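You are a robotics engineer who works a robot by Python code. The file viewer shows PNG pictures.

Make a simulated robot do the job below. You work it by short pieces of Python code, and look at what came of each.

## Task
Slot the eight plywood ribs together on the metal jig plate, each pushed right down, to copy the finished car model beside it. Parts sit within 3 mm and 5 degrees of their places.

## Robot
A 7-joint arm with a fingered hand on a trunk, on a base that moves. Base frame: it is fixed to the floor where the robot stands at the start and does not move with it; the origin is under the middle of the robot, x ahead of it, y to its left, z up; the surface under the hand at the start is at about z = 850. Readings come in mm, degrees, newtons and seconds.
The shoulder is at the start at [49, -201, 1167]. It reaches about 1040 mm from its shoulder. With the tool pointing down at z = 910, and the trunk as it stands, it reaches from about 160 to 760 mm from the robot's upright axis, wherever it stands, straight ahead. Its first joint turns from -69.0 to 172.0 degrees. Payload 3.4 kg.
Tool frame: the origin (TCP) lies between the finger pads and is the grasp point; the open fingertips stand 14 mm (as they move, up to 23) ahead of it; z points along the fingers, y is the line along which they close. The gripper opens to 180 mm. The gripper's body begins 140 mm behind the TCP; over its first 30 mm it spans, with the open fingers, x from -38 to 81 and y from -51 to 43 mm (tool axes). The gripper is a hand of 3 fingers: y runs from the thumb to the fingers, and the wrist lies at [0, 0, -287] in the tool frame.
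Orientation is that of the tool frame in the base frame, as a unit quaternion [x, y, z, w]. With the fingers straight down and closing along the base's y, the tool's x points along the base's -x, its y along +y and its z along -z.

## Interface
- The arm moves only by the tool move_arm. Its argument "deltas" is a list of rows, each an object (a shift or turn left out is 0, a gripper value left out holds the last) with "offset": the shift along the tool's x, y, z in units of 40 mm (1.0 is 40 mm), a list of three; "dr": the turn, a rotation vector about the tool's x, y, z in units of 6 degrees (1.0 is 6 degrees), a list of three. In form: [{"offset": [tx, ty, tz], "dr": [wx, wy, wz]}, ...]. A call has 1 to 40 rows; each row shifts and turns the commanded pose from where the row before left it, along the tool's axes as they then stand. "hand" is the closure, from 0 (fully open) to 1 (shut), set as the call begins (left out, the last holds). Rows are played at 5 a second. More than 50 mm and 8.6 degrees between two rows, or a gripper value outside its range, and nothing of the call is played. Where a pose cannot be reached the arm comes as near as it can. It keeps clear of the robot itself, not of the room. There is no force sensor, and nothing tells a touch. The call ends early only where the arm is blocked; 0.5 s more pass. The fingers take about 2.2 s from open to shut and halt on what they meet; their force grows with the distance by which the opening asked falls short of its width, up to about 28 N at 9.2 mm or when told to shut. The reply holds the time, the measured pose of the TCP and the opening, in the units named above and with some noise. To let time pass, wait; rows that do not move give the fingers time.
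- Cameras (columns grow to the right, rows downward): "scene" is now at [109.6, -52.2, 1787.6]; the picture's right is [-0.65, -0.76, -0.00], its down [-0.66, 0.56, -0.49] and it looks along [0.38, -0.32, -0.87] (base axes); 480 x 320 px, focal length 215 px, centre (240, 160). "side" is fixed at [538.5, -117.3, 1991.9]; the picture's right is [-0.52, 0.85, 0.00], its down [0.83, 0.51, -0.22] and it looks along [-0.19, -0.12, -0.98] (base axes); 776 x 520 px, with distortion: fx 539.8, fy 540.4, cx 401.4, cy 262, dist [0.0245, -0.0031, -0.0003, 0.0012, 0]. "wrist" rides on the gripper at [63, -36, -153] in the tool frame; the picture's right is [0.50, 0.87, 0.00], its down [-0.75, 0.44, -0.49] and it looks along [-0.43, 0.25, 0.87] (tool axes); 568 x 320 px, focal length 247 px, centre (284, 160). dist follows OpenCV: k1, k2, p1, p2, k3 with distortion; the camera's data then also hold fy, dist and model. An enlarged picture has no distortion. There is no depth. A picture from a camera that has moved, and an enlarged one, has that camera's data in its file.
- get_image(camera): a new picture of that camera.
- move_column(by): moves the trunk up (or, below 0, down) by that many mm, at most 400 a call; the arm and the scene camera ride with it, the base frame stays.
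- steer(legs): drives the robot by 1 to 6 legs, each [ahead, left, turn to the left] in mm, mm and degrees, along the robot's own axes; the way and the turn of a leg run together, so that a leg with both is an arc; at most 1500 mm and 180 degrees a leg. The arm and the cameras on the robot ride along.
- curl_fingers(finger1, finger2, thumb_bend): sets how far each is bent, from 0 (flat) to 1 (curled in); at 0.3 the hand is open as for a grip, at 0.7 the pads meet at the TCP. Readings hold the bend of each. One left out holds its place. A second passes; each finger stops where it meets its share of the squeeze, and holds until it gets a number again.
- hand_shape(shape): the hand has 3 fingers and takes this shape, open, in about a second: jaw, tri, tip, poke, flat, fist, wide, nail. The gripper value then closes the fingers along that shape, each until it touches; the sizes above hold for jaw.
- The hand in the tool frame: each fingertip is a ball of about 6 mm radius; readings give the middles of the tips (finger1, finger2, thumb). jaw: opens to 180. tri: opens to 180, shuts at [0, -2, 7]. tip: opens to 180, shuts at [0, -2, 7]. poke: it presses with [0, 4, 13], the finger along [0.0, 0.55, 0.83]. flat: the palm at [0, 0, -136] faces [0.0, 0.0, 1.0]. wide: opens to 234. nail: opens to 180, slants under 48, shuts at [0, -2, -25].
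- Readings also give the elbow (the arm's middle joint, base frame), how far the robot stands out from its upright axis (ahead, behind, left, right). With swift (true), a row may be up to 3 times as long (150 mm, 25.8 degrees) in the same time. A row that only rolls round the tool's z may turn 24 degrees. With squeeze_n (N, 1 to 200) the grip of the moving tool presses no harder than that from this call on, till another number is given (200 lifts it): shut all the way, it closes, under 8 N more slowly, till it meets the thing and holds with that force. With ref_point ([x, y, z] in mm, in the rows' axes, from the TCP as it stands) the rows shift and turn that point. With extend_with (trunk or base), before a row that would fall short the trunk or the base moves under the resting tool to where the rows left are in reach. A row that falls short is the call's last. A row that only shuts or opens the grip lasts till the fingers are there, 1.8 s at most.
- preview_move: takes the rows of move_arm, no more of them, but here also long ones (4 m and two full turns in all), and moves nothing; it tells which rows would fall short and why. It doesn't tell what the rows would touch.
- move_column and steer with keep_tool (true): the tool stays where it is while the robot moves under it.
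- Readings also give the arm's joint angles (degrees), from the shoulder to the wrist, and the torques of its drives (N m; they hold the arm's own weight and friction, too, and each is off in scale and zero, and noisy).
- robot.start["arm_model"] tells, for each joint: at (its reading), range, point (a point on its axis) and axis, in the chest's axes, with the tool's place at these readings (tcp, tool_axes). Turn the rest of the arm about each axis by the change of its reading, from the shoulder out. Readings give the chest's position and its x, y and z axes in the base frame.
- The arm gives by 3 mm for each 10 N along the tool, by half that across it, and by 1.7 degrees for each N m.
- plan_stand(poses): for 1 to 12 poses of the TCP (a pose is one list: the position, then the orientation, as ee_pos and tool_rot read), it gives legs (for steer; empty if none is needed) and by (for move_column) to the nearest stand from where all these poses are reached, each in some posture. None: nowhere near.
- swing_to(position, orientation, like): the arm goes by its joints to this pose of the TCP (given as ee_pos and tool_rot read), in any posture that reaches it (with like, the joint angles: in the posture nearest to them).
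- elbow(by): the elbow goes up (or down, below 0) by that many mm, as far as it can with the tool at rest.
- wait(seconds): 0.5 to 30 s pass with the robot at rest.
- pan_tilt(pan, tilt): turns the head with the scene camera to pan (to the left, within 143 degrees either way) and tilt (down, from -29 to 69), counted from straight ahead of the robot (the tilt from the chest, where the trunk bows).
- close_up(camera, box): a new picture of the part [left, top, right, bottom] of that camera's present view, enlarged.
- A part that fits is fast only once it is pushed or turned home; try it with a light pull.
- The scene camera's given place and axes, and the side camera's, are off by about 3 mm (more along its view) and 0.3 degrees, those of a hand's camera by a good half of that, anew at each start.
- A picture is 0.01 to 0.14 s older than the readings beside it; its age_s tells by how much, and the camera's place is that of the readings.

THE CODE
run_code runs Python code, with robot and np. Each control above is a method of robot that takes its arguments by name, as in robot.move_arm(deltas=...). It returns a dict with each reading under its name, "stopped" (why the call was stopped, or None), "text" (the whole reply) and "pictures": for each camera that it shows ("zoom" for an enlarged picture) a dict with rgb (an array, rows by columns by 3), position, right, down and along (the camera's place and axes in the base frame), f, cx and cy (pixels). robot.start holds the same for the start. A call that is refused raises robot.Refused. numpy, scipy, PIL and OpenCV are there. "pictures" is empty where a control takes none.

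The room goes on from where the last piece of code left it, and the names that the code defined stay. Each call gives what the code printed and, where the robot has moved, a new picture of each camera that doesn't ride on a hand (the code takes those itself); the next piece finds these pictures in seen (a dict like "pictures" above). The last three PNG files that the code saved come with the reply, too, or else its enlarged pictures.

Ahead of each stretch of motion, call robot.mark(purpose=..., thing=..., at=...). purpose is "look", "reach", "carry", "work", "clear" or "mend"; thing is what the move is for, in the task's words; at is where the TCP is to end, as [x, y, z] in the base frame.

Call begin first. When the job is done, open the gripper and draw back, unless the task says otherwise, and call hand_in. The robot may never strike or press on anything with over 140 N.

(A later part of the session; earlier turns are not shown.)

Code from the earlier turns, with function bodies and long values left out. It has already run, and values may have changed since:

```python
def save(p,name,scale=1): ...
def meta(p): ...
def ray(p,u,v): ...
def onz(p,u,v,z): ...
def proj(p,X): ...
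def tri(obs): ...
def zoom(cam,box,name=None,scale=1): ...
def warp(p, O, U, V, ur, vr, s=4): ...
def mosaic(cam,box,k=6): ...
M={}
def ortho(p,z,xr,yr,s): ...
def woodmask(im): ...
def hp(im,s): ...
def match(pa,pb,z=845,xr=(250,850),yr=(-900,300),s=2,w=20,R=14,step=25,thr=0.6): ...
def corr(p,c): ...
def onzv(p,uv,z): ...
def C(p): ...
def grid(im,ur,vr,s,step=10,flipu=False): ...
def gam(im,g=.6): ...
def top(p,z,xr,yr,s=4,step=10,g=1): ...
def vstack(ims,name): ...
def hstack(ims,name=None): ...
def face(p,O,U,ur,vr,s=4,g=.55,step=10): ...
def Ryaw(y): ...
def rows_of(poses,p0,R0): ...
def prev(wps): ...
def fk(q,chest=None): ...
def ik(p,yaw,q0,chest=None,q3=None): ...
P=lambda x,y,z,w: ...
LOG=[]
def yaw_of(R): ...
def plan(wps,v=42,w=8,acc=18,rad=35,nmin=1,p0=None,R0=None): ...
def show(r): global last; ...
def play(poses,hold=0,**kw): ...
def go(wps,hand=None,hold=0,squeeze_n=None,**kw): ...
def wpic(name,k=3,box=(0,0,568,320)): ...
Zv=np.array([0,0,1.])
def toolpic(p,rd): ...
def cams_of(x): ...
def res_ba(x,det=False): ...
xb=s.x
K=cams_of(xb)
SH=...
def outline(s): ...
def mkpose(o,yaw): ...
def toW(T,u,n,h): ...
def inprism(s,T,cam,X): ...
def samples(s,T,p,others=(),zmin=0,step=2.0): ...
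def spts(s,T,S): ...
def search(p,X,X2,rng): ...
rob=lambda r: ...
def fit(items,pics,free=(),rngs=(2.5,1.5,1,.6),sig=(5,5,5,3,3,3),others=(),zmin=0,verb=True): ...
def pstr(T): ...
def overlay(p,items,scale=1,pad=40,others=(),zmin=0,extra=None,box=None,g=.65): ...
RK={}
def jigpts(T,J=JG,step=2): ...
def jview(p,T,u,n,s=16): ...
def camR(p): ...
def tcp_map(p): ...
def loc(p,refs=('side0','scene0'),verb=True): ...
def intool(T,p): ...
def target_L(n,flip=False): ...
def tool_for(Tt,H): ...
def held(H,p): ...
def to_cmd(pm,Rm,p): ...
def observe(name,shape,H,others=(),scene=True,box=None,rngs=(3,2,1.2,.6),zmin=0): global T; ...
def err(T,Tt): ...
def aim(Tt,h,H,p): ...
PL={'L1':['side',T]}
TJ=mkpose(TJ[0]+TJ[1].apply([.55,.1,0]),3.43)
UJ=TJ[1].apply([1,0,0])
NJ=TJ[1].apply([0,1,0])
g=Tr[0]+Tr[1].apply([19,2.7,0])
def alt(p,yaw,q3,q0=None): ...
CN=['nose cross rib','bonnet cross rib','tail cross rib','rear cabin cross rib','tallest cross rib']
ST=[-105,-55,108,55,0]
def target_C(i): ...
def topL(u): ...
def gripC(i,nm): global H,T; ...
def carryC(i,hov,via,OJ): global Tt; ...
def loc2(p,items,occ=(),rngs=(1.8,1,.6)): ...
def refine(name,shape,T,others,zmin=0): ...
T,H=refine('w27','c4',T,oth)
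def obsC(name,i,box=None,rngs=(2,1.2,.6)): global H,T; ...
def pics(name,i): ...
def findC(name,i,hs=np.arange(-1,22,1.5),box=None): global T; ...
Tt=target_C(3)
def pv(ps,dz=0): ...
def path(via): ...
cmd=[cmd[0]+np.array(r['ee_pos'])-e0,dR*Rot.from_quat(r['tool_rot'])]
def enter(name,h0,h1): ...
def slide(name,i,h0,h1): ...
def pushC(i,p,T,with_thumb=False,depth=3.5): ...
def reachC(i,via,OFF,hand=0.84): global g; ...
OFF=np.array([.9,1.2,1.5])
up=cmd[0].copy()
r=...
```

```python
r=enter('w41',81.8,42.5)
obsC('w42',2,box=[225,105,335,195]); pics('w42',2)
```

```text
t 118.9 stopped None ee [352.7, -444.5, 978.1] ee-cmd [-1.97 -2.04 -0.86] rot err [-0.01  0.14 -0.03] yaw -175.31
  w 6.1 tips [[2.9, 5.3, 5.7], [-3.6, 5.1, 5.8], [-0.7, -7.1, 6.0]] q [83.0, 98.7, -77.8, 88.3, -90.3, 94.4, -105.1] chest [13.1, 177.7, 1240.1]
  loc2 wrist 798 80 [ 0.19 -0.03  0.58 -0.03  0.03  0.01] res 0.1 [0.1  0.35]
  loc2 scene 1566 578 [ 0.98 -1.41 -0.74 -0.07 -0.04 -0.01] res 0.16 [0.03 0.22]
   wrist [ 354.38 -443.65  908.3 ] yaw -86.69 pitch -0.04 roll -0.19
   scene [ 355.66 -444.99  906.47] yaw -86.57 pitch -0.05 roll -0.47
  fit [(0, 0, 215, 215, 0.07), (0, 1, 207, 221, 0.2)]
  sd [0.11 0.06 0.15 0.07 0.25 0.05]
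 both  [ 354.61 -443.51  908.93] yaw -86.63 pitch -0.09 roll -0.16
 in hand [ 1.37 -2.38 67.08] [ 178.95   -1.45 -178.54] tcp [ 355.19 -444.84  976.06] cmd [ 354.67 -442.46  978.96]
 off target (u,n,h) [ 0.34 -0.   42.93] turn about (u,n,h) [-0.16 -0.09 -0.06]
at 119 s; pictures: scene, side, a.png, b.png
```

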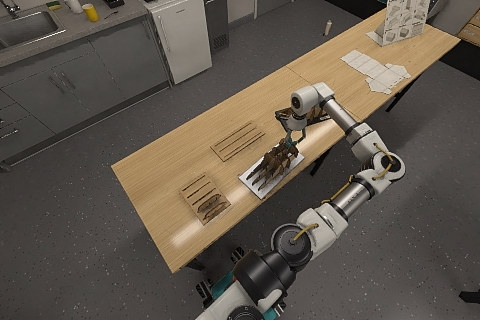

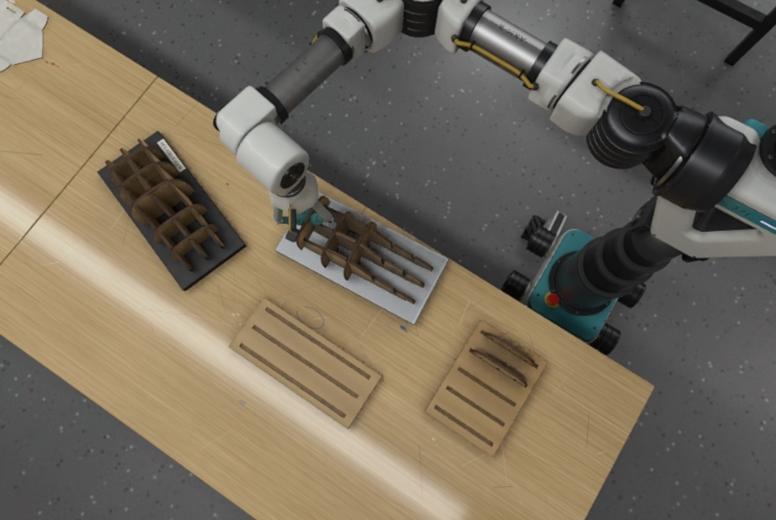

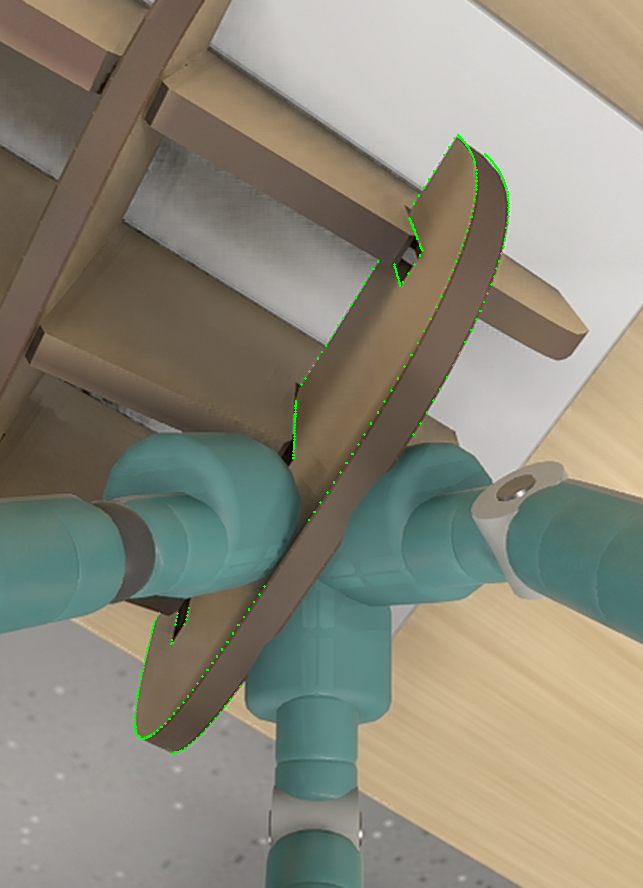

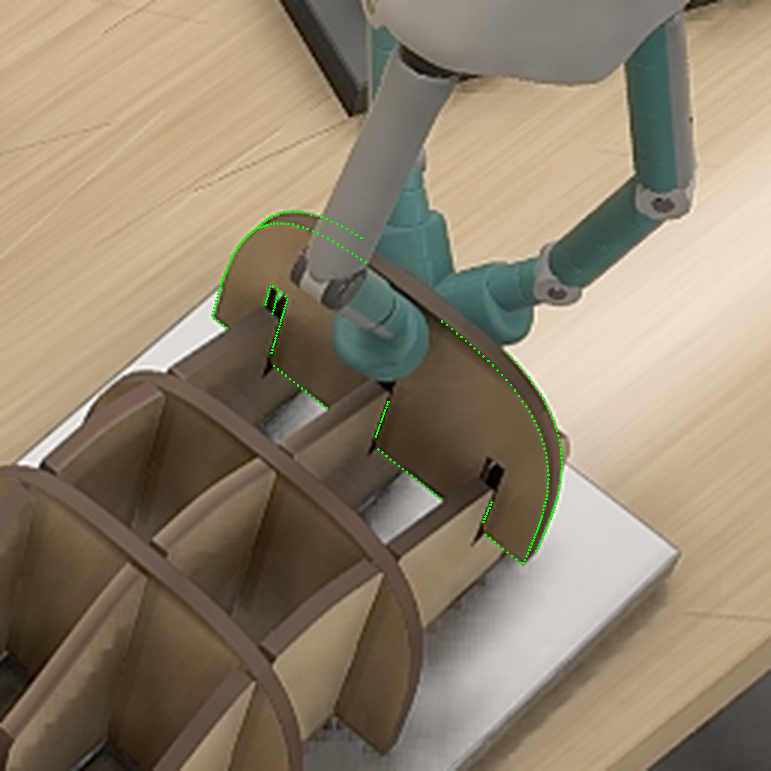

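```python
r=slide('w42',2,43,24)
obsC('w43',2,box=[225,105,335,195],rngs=(3,2,1.2,.6)); pics('w43',2)
```

```text
t 120.9 stopped None ee [354.4, -443.7, 959.3] ee-cmd [-0.5  -1.44 -0.73] rot err [0.26 0.01 0.03] yaw -175.19
  w 6.1 tips [[2.9, 5.3, 5.7], [-3.6, 5.1, 5.8], [-0.7, -7.1, 6.0]] q [81.6, 98.8, -79.4, 88.5, -90.0, 91.3, -105.1] chest [13.1, 177.7, 1240.1]
[6.51, 4.62, 12.17, -1.03, 0.93, -0.23, -0.18] [6.51, 3.01, 12.2, -1.17, 1.01, -0.2, -0.17]
  loc2 wrist 737 81 [ 0.68 -0.02  0.51 -0.04 -0.05 -0.01] res 0.09 [0.09 0.3 ]
  loc2 scene 1583 569 [ 0.69 -0.93 -0.51 -0.04 -0.03 -0.  ] res 0.15 [0.03 0.21]
   wrist [ 354.72 -443.51  889.79] yaw -86.82 pitch 0.11 roll -0.27
   scene [ 356.17 -445.14  887.69] yaw -86.80 pitch 0.10 roll -0.44
  fit [(0, 0, 189, 189, 0.05), (0, 1, 194, 207, 0.27)]
  sd [0.12 0.07 0.16 0.08 0.28 0.05]
 both  [ 355.11 -443.36  890.53] yaw -86.76 pitch 0.15 roll -0.20
 in hand [ 1.64 -2.4  67.02] [ 178.92   -1.65 -178.4 ] tcp [ 355.37 -444.76  957.6 ] cmd [ 354.9  -442.26  960.03]
 off target (u,n,h) [-0.15 -0.12 24.53] turn about (u,n,h) [-0.2   0.15 -0.19]
at 121 s; pictures: scene, side, a.png, b.png
```

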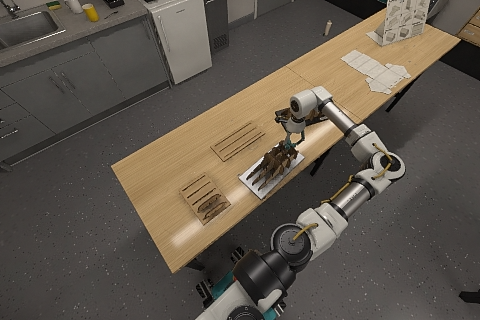

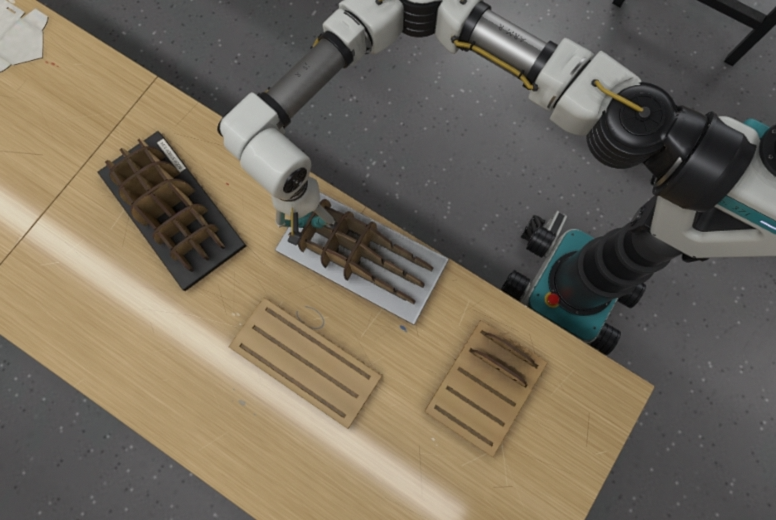

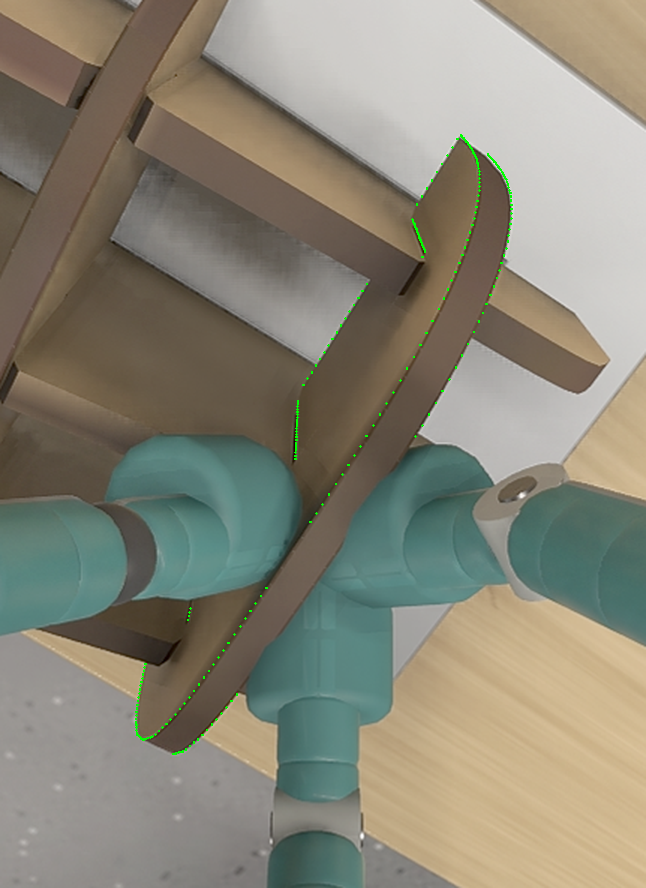

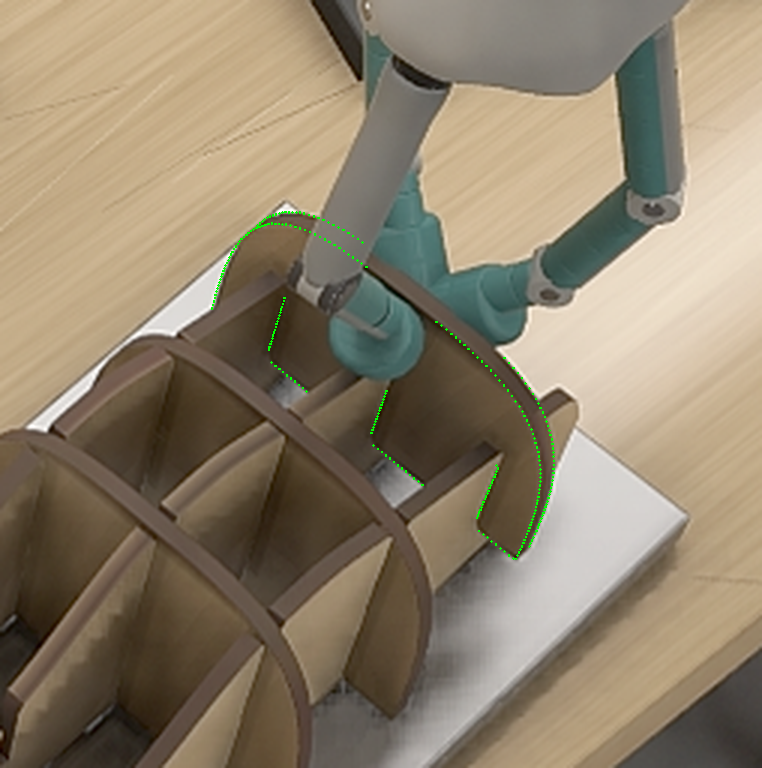

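```python
r=play([],hold=1,hand=0.88)
e,a=findC('w44',2,hs=np.arange(0,26,1.5),box=[225,105,335,195])
if abs(e[2])<2:
    r=pushC(2,K['w44'],T,True); print(r['joint torques'],LOG[-2]['joint torques'])
    findC('w45',2,hs=np.array([-1.5,0,1.5,3]),box=[225,105,335,195]); pics('w45',2)
else: pics('w44',2)
```

```text
t 122.2 stopped None ee [354.7, -443.6, 958.9] ee-cmd [-0.2  -1.34 -1.13] rot err [0.26 0.01 0.03] yaw -175.19
  w 22.7 tips [[13.4, 9.2, 6.2], [-14.6, 8.0, 6.9], [0.1, -17.0, 7.2]] q [81.5, 98.8, -79.4, 88.4, -90.0, 91.3, -105.1] chest [13.0, 177.8, 1240.1]
[0.49 0.32 0.24 0.23 0.16 0.15 0.18 0.16 0.17 0.17 0.18 0.17 0.17 0.2  0.21 0.24 0.26 0.21]
  loc2 wrist 783 75 [ 0.92  0.08  0.42 -0.01 -0.11  0.01] res 0.11 [0.08 0.4 ]
  loc2 scene 1595 566 [ 0.86 -0.95 -0.41 -0.04 -0.04 -0.  ] res 0.16 [0.02 0.19]
   wrist [ 354.84 -443.49  864.22] yaw -86.59 pitch 0.29 roll -0.44
   scene [ 355.1  -442.91  865.04] yaw -86.87 pitch -0.38 roll -1.18
  fit [(0, 0, 175, 175, 0.15), (0, 1, 166, 177, 0.21)]
  sd [0.15 0.15 0.26 0.15 0.35 0.08]
 both  [ 355.1  -442.97  865.64] yaw -86.58 pitch -0.09 roll -0.58
 in hand [ 2.   -3.14 91.52] [ 178.54   -1.42 -178.59] tcp [ 355.69 -444.72  957.22] cmd [ 354.9  -442.26  960.03]
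 off target (u,n,h) [-0.17 -0.51 -0.36] turn about (u,n,h) [-0.58 -0.09 -0.01]
shift [  0.84 -16.6   -5.94]
t 124.0 stopped None ee [353.9, -459.2, 951.9] ee-cmd [-1.84 -0.34  1.31] rot err [0.38 0.02 0.03] yaw -175.19
  w 22.4 tips [[14.5, 8.3, 7.4], [-14.6, 8.0, 6.9], [-0.3, -16.0, 6.7]] q [80.6, 98.3, -79.7, 85.1, -89.6, 90.1, -107.9] chest [13.5, 178.7, 1240.2]
[4.98, 3.25, 9.2, -1.69, 0.22, -0.73, -0.19] [7.1, 4.31, 12.35, -1.23, 0.92, -0.07, -0.18]
[0.49 0.5  0.39 0.29]
  loc2 wrist 692 72 [ 0.79 -0.09  0.51 -0.05 -0.09 -0.  ] res 0.09 [0.06 0.35]
  loc2 scene 1648 576 [ 0.79 -0.7  -0.32 -0.03 -0.04  0.  ] res 0.17 [0.03 0.2 ]
   wrist [ 354.81 -443.38  865.12] yaw -86.69 pitch 0.51 roll -0.38
   scene [ 355.1  -442.78  865.21] yaw -86.86 pitch -0.35 roll -1.32
  fit [(0, 0, 152, 152, 0.1), (0, 1, 170, 173, 0.25)]
  sd [0.15 0.12 0.25 0.12 0.38 0.08]
 both  [ 355.05 -443.    865.83] yaw -86.60 pitch -0.32 roll -0.62
 in hand [  2.16 -18.09  84.98] [ 178.69   -1.07 -178.56] tcp [ 356.43 -460.06  951.04] cmd [ 355.74 -458.86  950.59]
 off target (u,n,h) [-0.12 -0.48 -0.17] turn about (u,n,h) [-0.62 -0.32 -0.03]
at 124 s; pictures: scene, side, a.png, b.png
```

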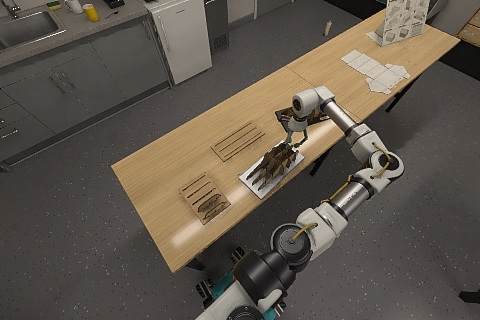

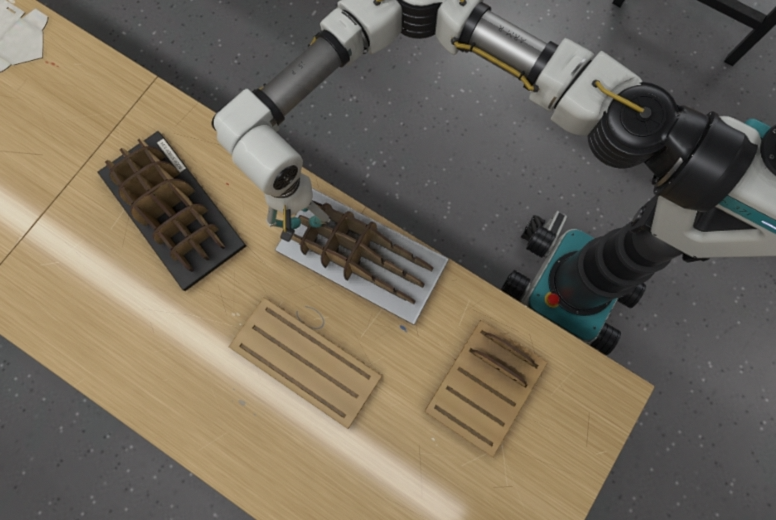

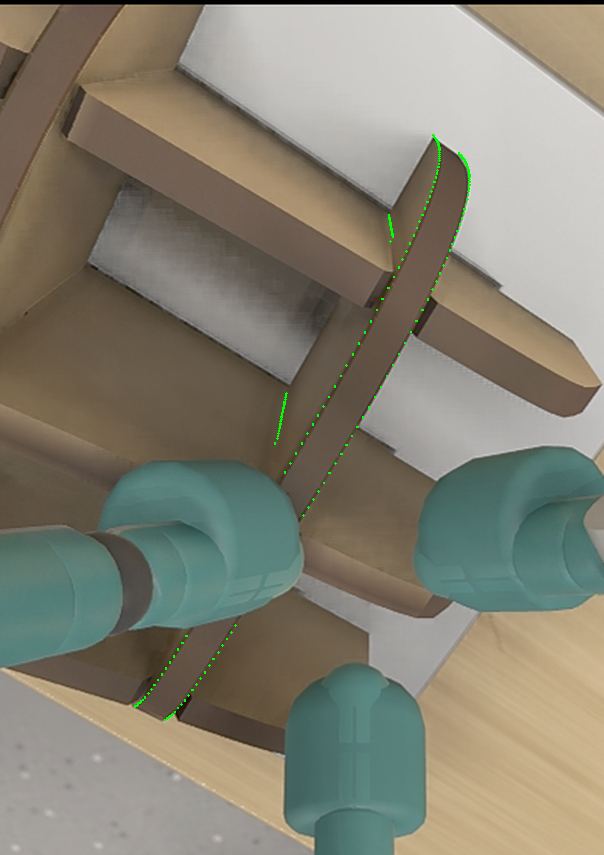

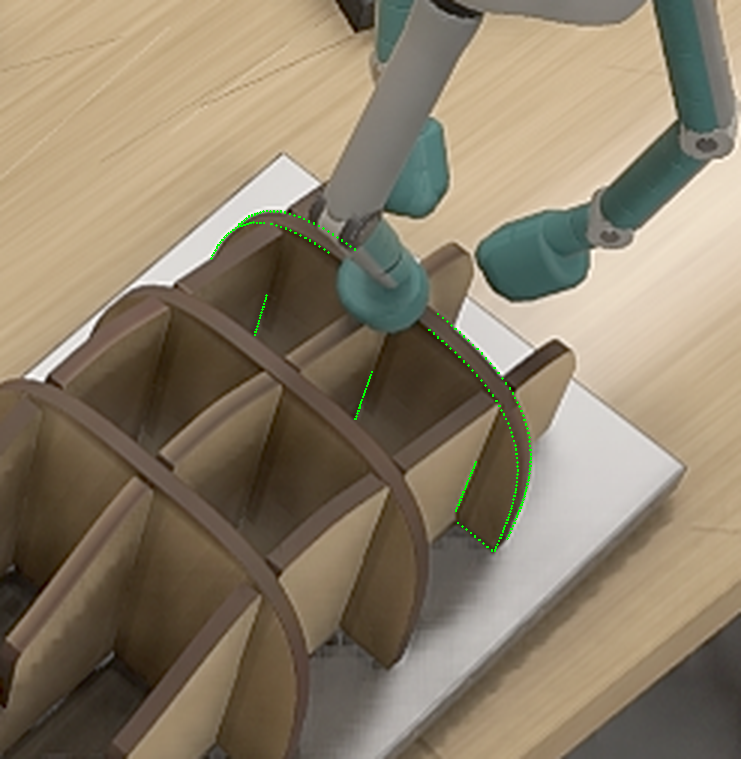

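```python
PL['C2']=['c2',T]; oth=list(PL.values())
OFF=np.array([1.1,.8,.8+2.2])
up=cmd[0].copy(); up[2]=1018
r=reachC(1,[(up,cmd[1]),([375,-240,1012],Ryaw(222))],OFF)
K['w46']=loc(wpic('w46')); print(tcp_map(K['w46'])[0],g)
overlay(K['w46'],[RK['C1'],RK['C0']],1.2,zmin=863).save('a.png')
```

```text
21 every row is in reach
t 128.6 stopped None ee [405.8, 30.1, 912.7] ee-cmd [ 0.04 -1.17 -1.51] rot err [ 0.08 -0.24  0.2 ] yaw -91.13
  w 26.8 tips [[18.0, 10.0, 6.8], [-18.2, 10.7, 7.9], [0.6, -20.7, 7.8]] q [81.2, 52.6, -82.9, 118.7, -96.9, 91.7, -113.2] chest [15.4, 179.8, 1242.4]
  loc wrist 296 [ 2.75  0.78  0.47 -0.11  0.06 -0.05] res [0.04 0.29] sd [0.09 0.1  0.06]
[404.96  30.83 913.37] [404.66  30.47 911.21]
at 129 s; pictures: scene, side, a.png
```

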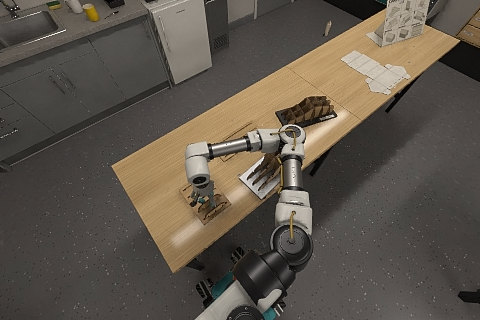

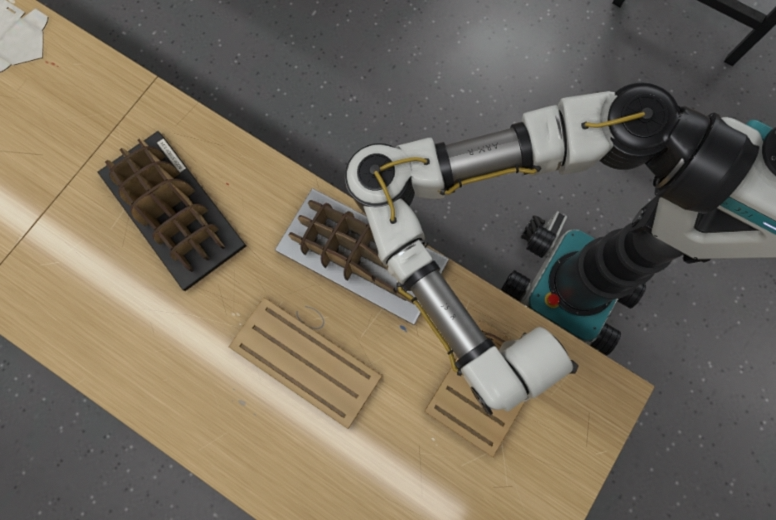

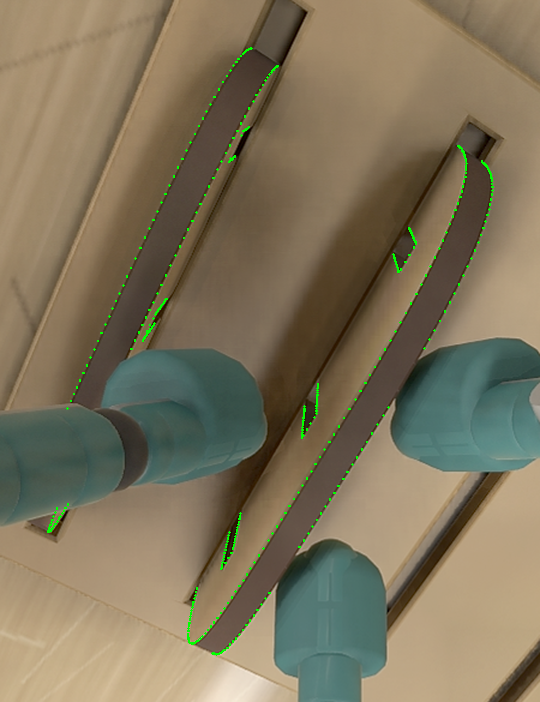

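```python
gripC(1,'w47')
r=carryC(1,72,lambda c0,pc,Rc:[(c0+Zv*60,cmd[1]),([378,-120,1008],Ryaw(222)),([pc[0]+2,pc[1]+32,1010],Ryaw(185)),(pc+[0,2,8],Rc)],np.array([-.8,1.8,2.3]))
obsC('w48',1,box=[205,115,330,210],rngs=(6,4,3,2,1.2,.6)); pics('w48',1)
```

```text
t 130.1 stopped None ee [405.6, 30.1, 912.5] ee-cmd [-0.16 -1.17 -1.71] rot err [ 0.08 -0.24  0.2 ] yaw -91.13
  w 5.9 tips [[3.6, 4.8, 6.1], [-2.9, 5.2, 5.3], [-0.8, -7.8, 5.9]] q [81.2, 52.6, -83.0, 118.7, -96.9, 91.7, -113.2] chest [15.3, 179.8, 1242.4]
  loc wrist 313 [ 2.72  0.88  0.49 -0.09  0.06 -0.06] res [0.04 0.23] sd [0.09 0.1  0.06]
  fit [(0, 0, 174, 174, 0.04)]
  sd [0.23 0.15 0.39 0.18 0.59 0.08]
[402.44  29.03 856.57] yaw -0.98 pitch -1.00 roll -0.33
[-1.96 -2.28 56.69] [179.63   1.16 179.75]
20 every row is in reach [ 345.32 -280.84  997.03]
t 134.6 stopped None ee [345.2, -283.7, 995.5] ee-cmd [-0.12 -2.86 -1.53] rot err [ 0.35 -0.1   0.36] yaw -176.45
  w 6.3 tips [[2.7, 5.3, 6.0], [-2.6, 5.4, 5.0], [0.2, -7.3, 6.0]] q [82.5, 97.8, -73.9, 112.6, -86.5, 95.4, -78.4] chest [14.2, 177.4, 1238.5]
  loc2 wrist 1199 193 [0.11 0.34 0.55 0.05 0.05 0.02] res 0.13 [0.07 0.41]
  loc2 scene 1403 654 [ 0.44 -1.54 -0.64 -0.07 -0.01 -0.01] res 0.18 [0.03 0.34]
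   wrist [ 343.68 -280.7   938.13] yaw -86.23 pitch -1.78 roll -2.32
   scene [ 344.45 -280.99  937.82] yaw -86.20 pitch -1.49 roll -2.40
  fit [(0, 0, 212, 213, 0.05), (0, 1, 210, 240, 0.14)]
  sd [0.09 0.06 0.17 0.08 0.26 0.05]
 both  [ 344.03 -280.54  938.81] yaw -86.17 pitch -1.29 roll -2.30
 in hand [-2.22 -3.13 55.94] [177.94   1.45 179.75] tcp [ 346.31 -283.77  994.74] cmd [ 345.32 -280.84  997.03]
 off target (u,n,h) [ 1.16 -0.31 72.81] turn about (u,n,h) [-2.29 -1.3   0.38]
at 135 s; pictures: scene, side, a.png, b.png
```

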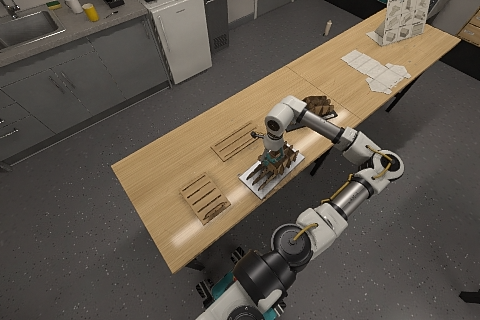

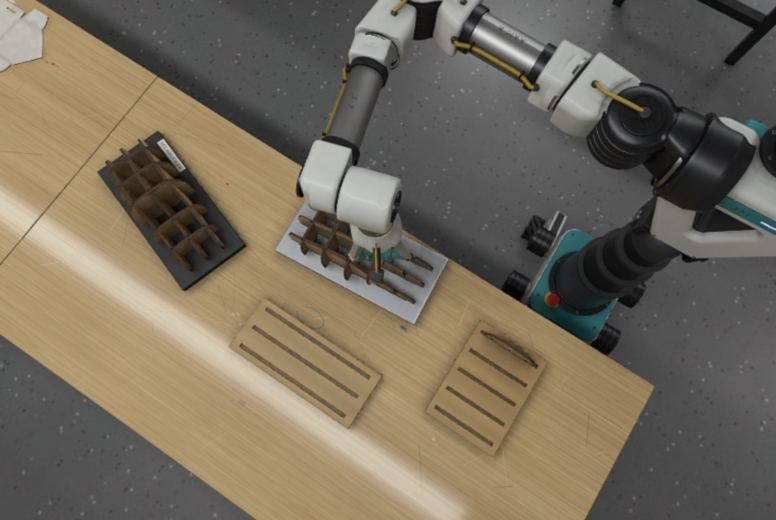

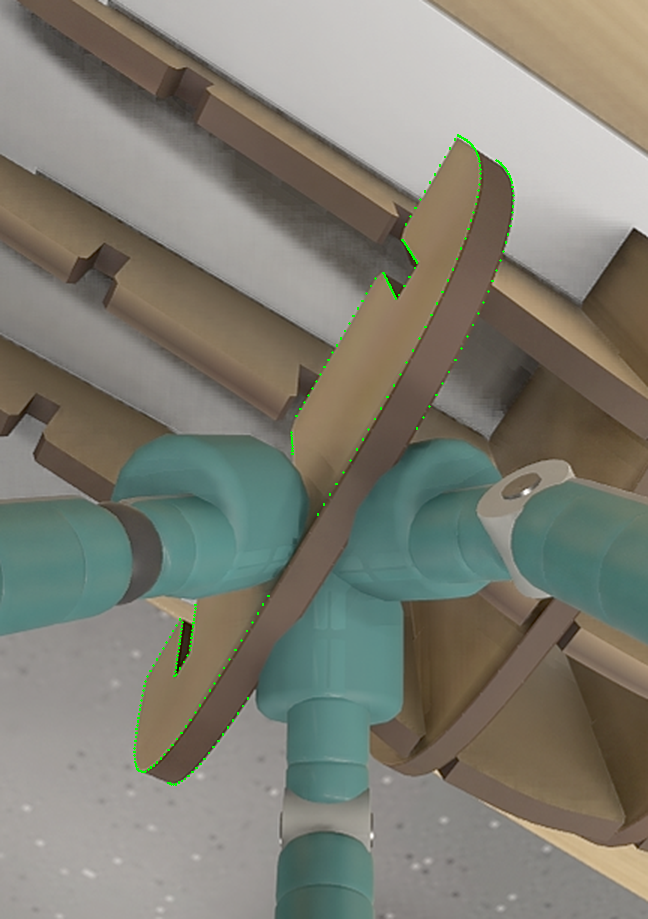

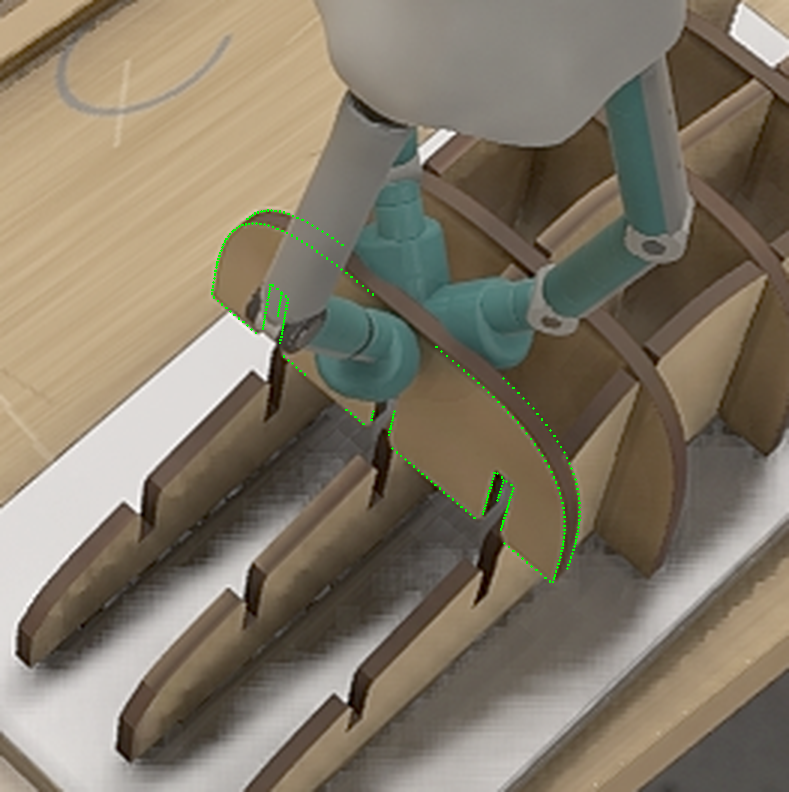

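```python
K['d48']=corr(mosaic('side',[255,170,470,335]),xb[:6])
pw=loc(M['w48']); ps_=loc(mosaic('scene',[195,105,340,215]))
keys=list(PL); Ts=fit([PL[k] for k in keys],[K['d48'],pw,ps_],zmin=867,rngs=(1.2,.8,.6),sig=(1,1,1,1,1,1),others=[['c1',T]],verb=False)
TG={'L1':target_L(-40),'L3':target_L(0),'L2':target_L(40),**{'C%d'%i:target_C(i) for i in range(5)}}
for k,t in zip(keys,Ts): print(k,end=' '); err(t,TG[k]); PL[k][1]=t
oth=list(PL.values())
K['w48']=pw; K['w48s']=ps_; T,H=refine('w48','c1',T,oth,zmin=867); err(T,Tt)
overlay(K['d48'],oth,1.3,zmin=866).save('a.png')
```

```text
loc wrist 137 [ 1.88 -0.45 -2.03 -0.05 -0.13 -0.02] res [0.03 0.22] sd [0.29 0.16 0.14]
  loc scene 702 [ 0.66  0.56 -0.14  0.01 -0.01  0.  ] res [0.02 0.24] sd [0.2  0.23 0.13]
L1  off target (u,n,h) [-0.36 -0.2  -0.07] turn about (u,n,h) [-0.04  0.02 -0.03]
L3  off target (u,n,h) [-0.36 -0.25  0.3 ] turn about (u,n,h) [-0.11 -0.01 -0.02]
L2  off target (u,n,h) [-0.24 -0.31 -0.13] turn about (u,n,h) [-0.    0.08  0.05]
C4  off target (u,n,h) [-0.04 -0.13 -0.11] turn about (u,n,h) [ 0.22 -0.06 -0.14]
C3  off target (u,n,h) [-0.08 -0.38 -0.07] turn about (u,n,h) [-0.17 -0.08 -0.17]
C2  off target (u,n,h) [-0.25 -0.73 -0.07] turn about (u,n,h) [-0.26  0.06  0.04]
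  loc2 wrist 1200 193 [-0.03 -0.01  0.05  0.    0.01  0.  ] res 0.06 [0.03 0.21]
  loc2 scene 1420 943 [-0.18 -0.33 -0.25 -0.02  0.01 -0.01] res 0.14 [0.03 0.29]
   wrist [ 343.82 -280.26  938.47] yaw -86.24 pitch -1.83 roll -2.33
   scene [ 344.71 -281.08  936.82] yaw -86.18 pitch -1.41 roll -2.35
  fit [(0, 0, 212, 213, 0.04), (0, 1, 210, 240, 0.13)]
  sd [0.08 0.05 0.16 0.08 0.25 0.05]
 both  [ 343.96 -280.21  938.72] yaw -86.22 pitch -1.61 roll -2.30
 in hand [-2.43 -3.04 56.35] [177.95   1.7  179.81] tcp [ 346.51 -283.33  995.06] cmd [ 345.32 -280.84  997.03]
 off target (u,n,h) [ 1.21 -0.65 72.72] turn about (u,n,h) [-2.3  -1.62  0.32]
at 135 s; pictures: a.png
```

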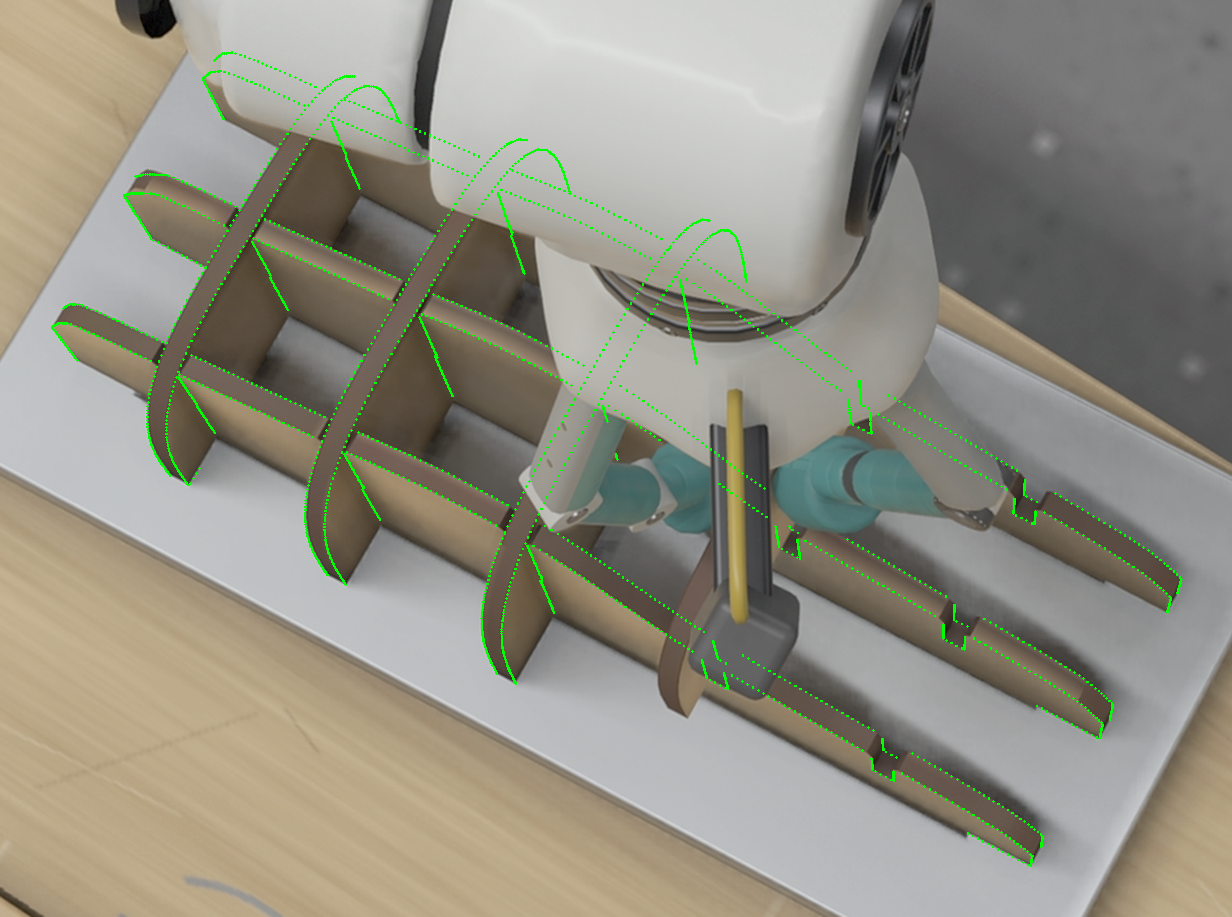

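```python
def target_C(i): return mkpose(TJ[0]+UJ*(ST[i]-.32)-NJ*.26,3.43-90)
Tt=target_C(1)
r=enter('w48',72.7,37)
obsC('w49',1,box=[215,120,325,205]); pics('w49',1)
```

```text
t 136.6 stopped None ee [344.3, -279.0, 959.6] ee-cmd [-0.51 -0.12 -1.84] rot err [ 0.41 -0.02  0.12] yaw -176.99
  w 6.3 tips [[2.7, 5.3, 6.0], [-2.6, 5.4, 5.0], [0.2, -7.3, 6.0]] q [79.6, 98.9, -76.5, 115.9, -90.5, 89.0, -75.9] chest [14.2, 177.4, 1238.5]
  loc2 wrist 1183 174 [-0.01 -0.23  0.04 -0.03  0.    0.01] res 0.08 [0.04 0.23]
  loc2 scene 1452 402 [-0.71 -0.16 -0.1  -0.01  0.03 -0.01] res 0.19 [0.03 0.26]
   wrist [ 344.71 -280.23  902.81] yaw -86.79 pitch 0.25 roll -0.13
   scene [ 346.15 -281.45  899.99] yaw -86.70 pitch 0.69 roll -0.15
  fit [(0, 0, 193, 195, 0.05), (0, 1, 166, 194, 0.19)]
  sd [0.11 0.06 0.19 0.08 0.31 0.05]
 both  [ 344.87 -280.16  902.99] yaw -86.77 pitch 0.47 roll -0.12
 in hand [-1.98 -3.08 56.36] [177.86   1.2  179.86] tcp [ 345.26 -281.24  959.46] cmd [ 344.81 -278.88  961.44]
 off target (u,n,h) [ 0.3  -0.25 36.99] turn about (u,n,h) [-0.12  0.47 -0.2 ]
at 137 s; pictures: scene, side, a.png, b.png
```

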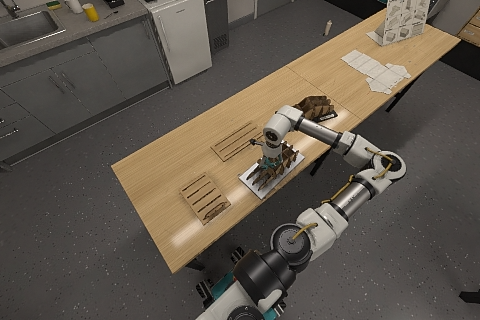

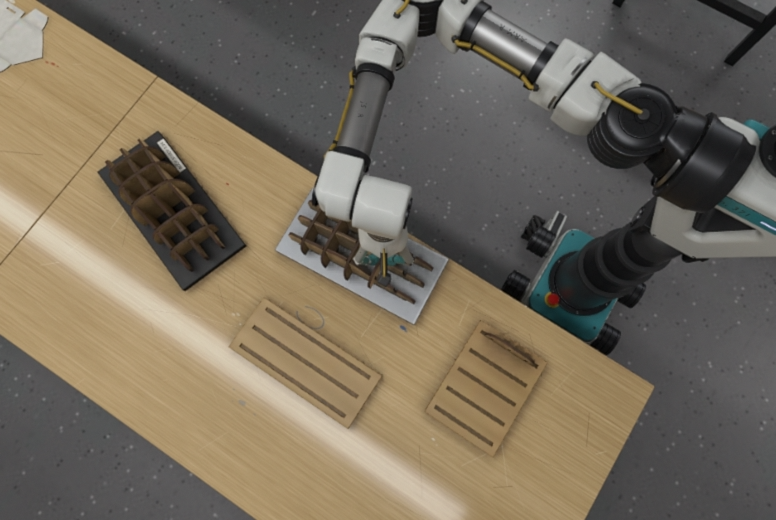

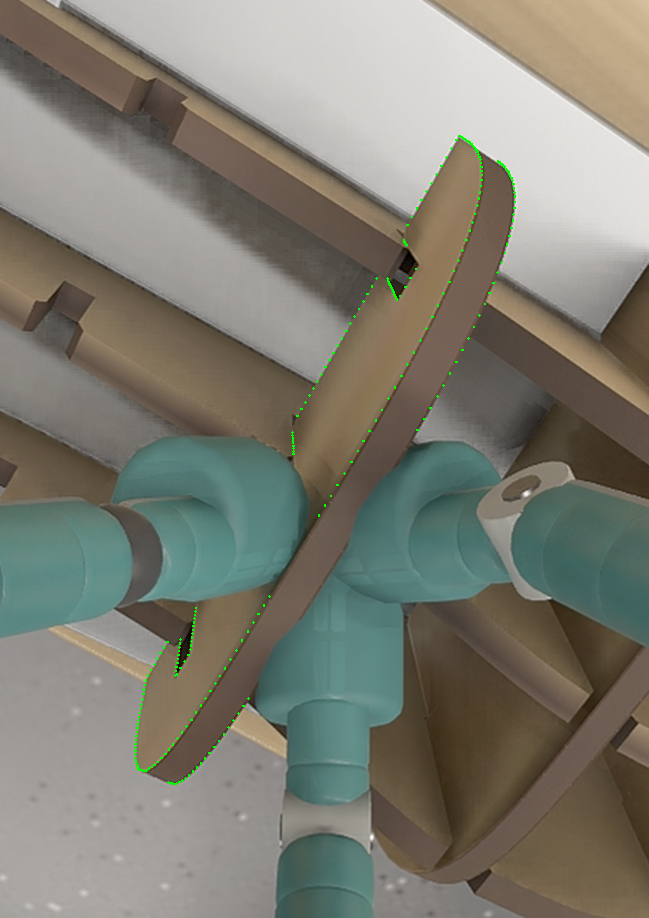

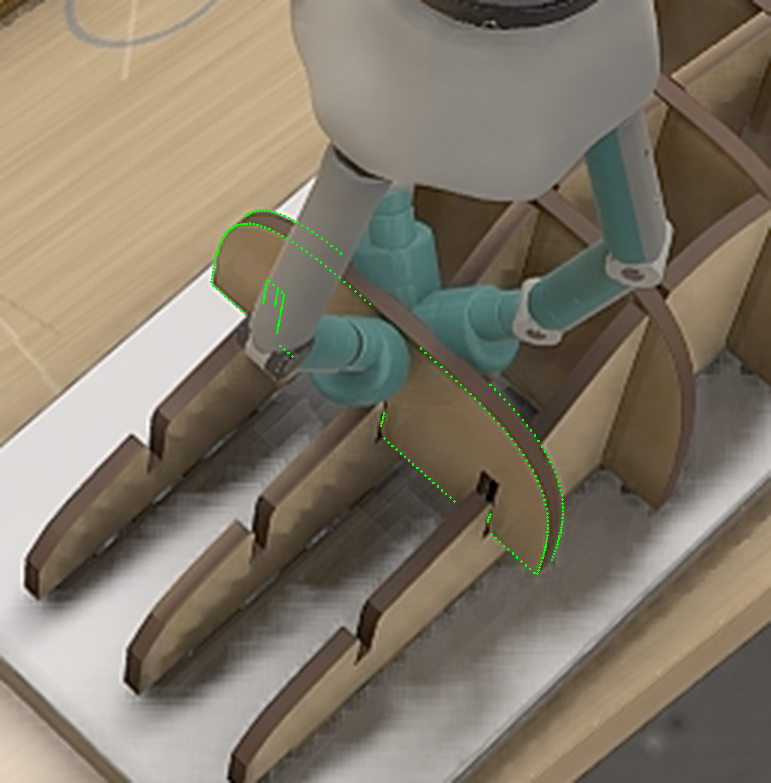

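```python
r=slide('w49',1,37,22)
obsC('w50',1,box=[215,120,325,205],rngs=(3,2,1.2,.6)); pics('w50',1)
```

```text
t 138.3 stopped None ee [345.6, -279.8, 945.4] ee-cmd [ 0.01 -0.85 -1.04] rot err [-0.03 -0.03  0.01] yaw -176.88
  w 6.3 tips [[2.7, 5.3, 6.0], [-2.6, 5.4, 5.0], [0.2, -7.3, 6.0]] q [78.3, 98.3, -77.5, 115.8, -91.8, 87.4, -75.3] chest [14.2, 177.5, 1238.5]
[6.13, 3.72, 10.72, -0.87, 0.8, -0.2, -0.12] [6.29, 4.58, 11.05, -1.36, 0.84, -0.22, -0.23]
  loc2 wrist 1170 175 [ 0.11 -0.09  0.   -0.02 -0.01 -0.01] res 0.06 [0.03 0.16]
  loc2 scene 1496 373 [ 0.18  0.37  0.12  0.02 -0.01  0.01] res 0.13 [0.03 0.31]
   wrist [ 344.94 -280.48  887.95] yaw -86.59 pitch -0.21 roll 0.39
   scene [ 346.93 -282.81  882.35] yaw -86.62 pitch -0.52 roll 0.19
  fit [(0, 0, 183, 183, 0.05), (0, 1, 166, 186, 0.25)]
  sd [0.1  0.06 0.2  0.09 0.33 0.05]
 both  [ 344.93 -280.47  887.88] yaw -86.66 pitch -0.73 roll 0.40
 in hand [-2.49 -2.83 56.58] [178.07   2.   179.7 ] tcp [ 346.18 -280.93  944.57] cmd [ 345.59 -278.95  946.44]
 off target (u,n,h) [ 0.26  0.06 21.88] turn about (u,n,h) [ 0.4  -0.73 -0.09]
at 138 s; pictures: scene, side, a.png, b.png
```

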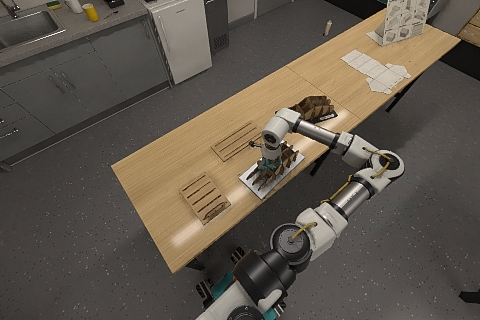

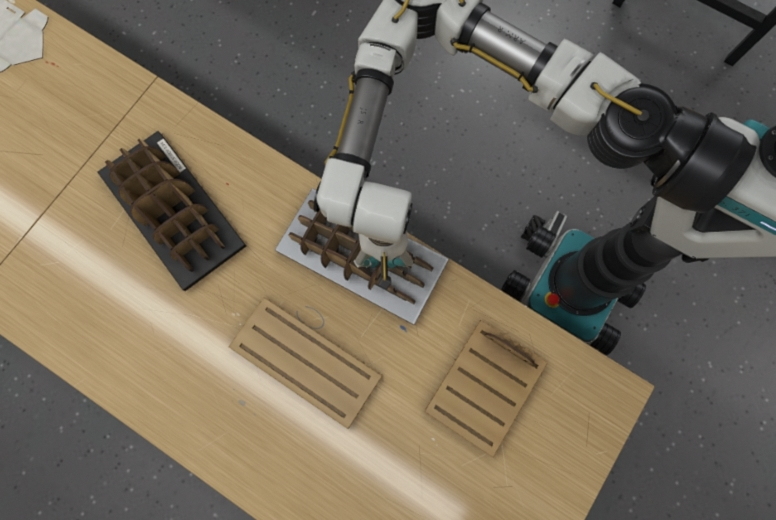

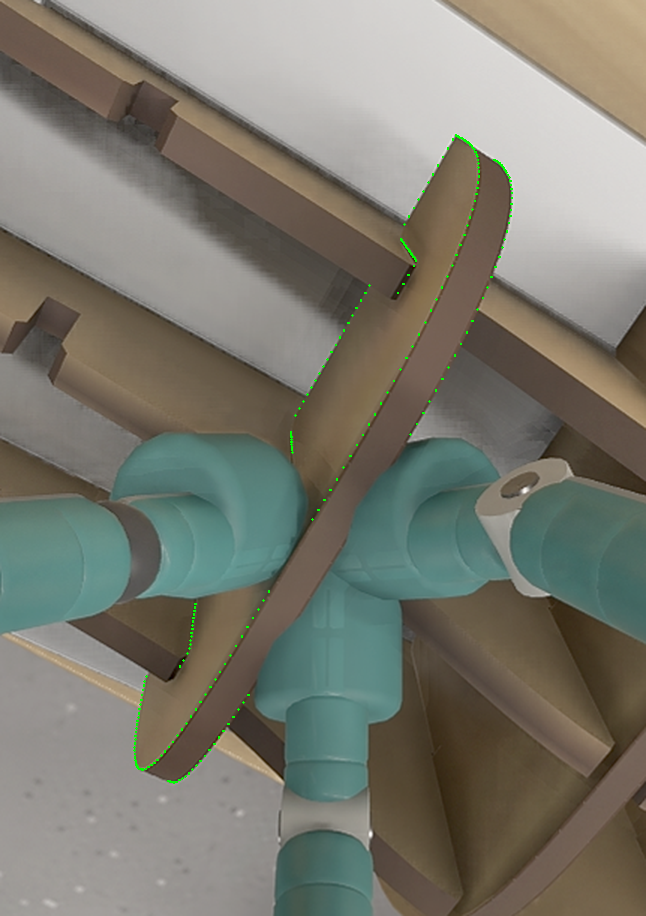

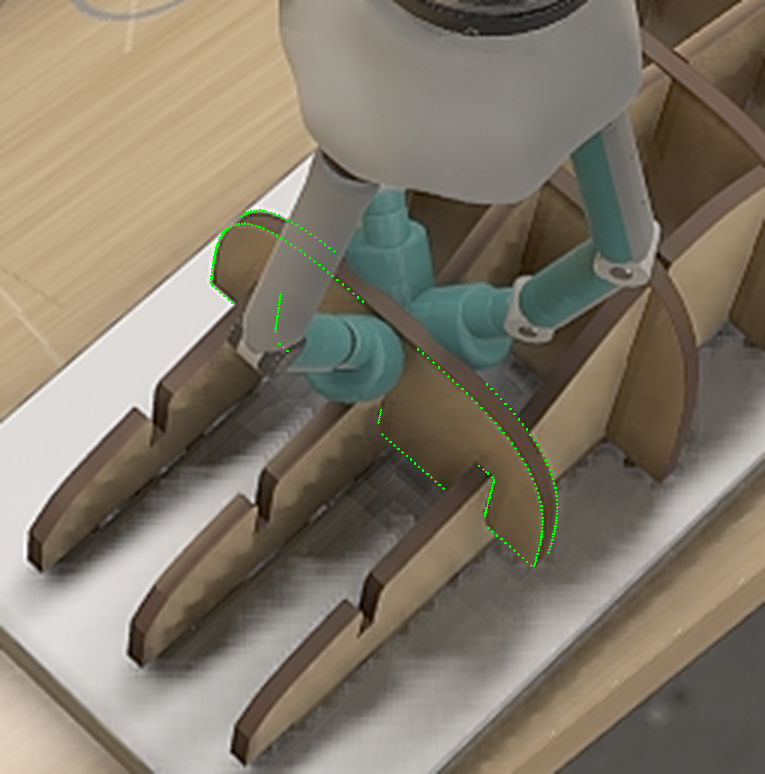

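```python
r=play([],hold=1,hand=0.88)
e,a=findC('w51',1,hs=np.arange(0,24,1.5),box=[215,120,325,205])
if abs(e[2])<2:
    r=pushC(1,K['w51'],T); print(r['joint torques'],LOG[-2]['joint torques'])
    findC('w52',1,hs=np.array([-1.5,0,1.5,3]),box=[215,120,325,205]); pics('w52',1)
else: pics('w51',1)
```

```text
t 139.7 stopped None ee [344.3, -280.5, 943.7] ee-cmd [-1.29 -1.55 -2.74] rot err [ 0.09 -0.14  0.02] yaw -176.88
  w 22.4 tips [[14.2, 8.5, 6.5], [-14.0, 8.1, 6.7], [0.2, -17.0, 6.3]] q [78.3, 98.3, -77.6, 115.8, -91.8, 87.2, -75.4] chest [14.1, 177.5, 1238.5]
[0.64 0.56 0.47 0.37 0.29 0.25 0.26 0.24 0.23 0.25 0.26 0.23 0.23 0.24 0.27 0.31]
  loc2 wrist 1085 157 [-0.37  0.11  0.22  0.01  0.06 -0.01] res 0.09 [0.06 0.23]
  loc2 scene 1455 377 [ 0.55  1.38  0.54  0.07 -0.03  0.02] res 0.16 [0.03 0.25]
   wrist [ 345.15 -280.98  865.31] yaw -86.53 pitch -0.32 roll 0.52
   scene [ 345.3  -281.    865.12] yaw -86.78 pitch -0.67 roll 0.19
  fit [(0, 0, 174, 174, 0.11), (0, 1, 156, 178, 0.2)]
  sd [0.14 0.14 0.24 0.17 0.46 0.07]
 both  [ 345.23 -280.77  865.59] yaw -86.52 pitch -0.31 roll 0.35
 in hand [-2.38 -3.09 78.05] [177.99   1.61 179.62] tcp [ 345.81 -280.63  943.73] cmd [ 345.59 -278.95  946.44]
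 off target (u,n,h) [-0.02  0.38 -0.41] turn about (u,n,h) [ 0.35 -0.31  0.05]
shift [-1.34  8.78 -6.27]
t 141.9 stopped None ee [343.5, -270.8, 940.4] ee-cmd [-0.75 -0.63  3.73] rot err [-0.14 -0.15 -0.1 ] yaw -176.99
  w 21.8 tips [[14.2, 8.5, 6.5], [-13.7, 8.6, 6.8], [0.2, -17.0, 6.3]] q [77.6, 97.8, -77.7, 116.9, -92.4, 86.7, -73.7] chest [13.2, 179.5, 1237.7]
[3.63, 3.54, 6.44, -0.36, 0.7, -0.46, -0.17] [7.02, 4.83, 11.51, -0.8, 0.88, -0.14, -0.16]
[0.55 0.62 0.5  0.43]
  loc2 wrist 1100 165 [-0.08  0.13  0.33  0.01  0.04 -0.01] res 0.09 [0.08 0.21]
  loc2 scene 1484 364 [ 1.02  0.73  0.33  0.04 -0.05  0.02] res 0.14 [0.03 0.24]
   wrist [ 345.19 -281.45  865.28] yaw -86.54 pitch -0.38 roll 1.12
   scene [ 345.15 -280.76  865.8 ] yaw -86.80 pitch -0.35 roll 0.47
  fit [(0, 0, 137, 137, 0.14), (0, 1, 122, 145, 0.17)]
  sd [0.14 0.14 0.26 0.2  0.46 0.08]
 both  [ 345.29 -281.3   865.5 ] yaw -86.58 pitch -0.45 roll 1.05
 in hand [-1.27  6.1  73.95] [178.52   1.81 179.62] tcp [ 344.29 -271.99  939.12] cmd [ 344.25 -270.17  936.67]
 off target (u,n,h) [-0.05  0.91 -0.5 ] turn about (u,n,h) [ 1.05 -0.45 -0.  ]
at 142 s; pictures: scene, side, a.png, b.png
```

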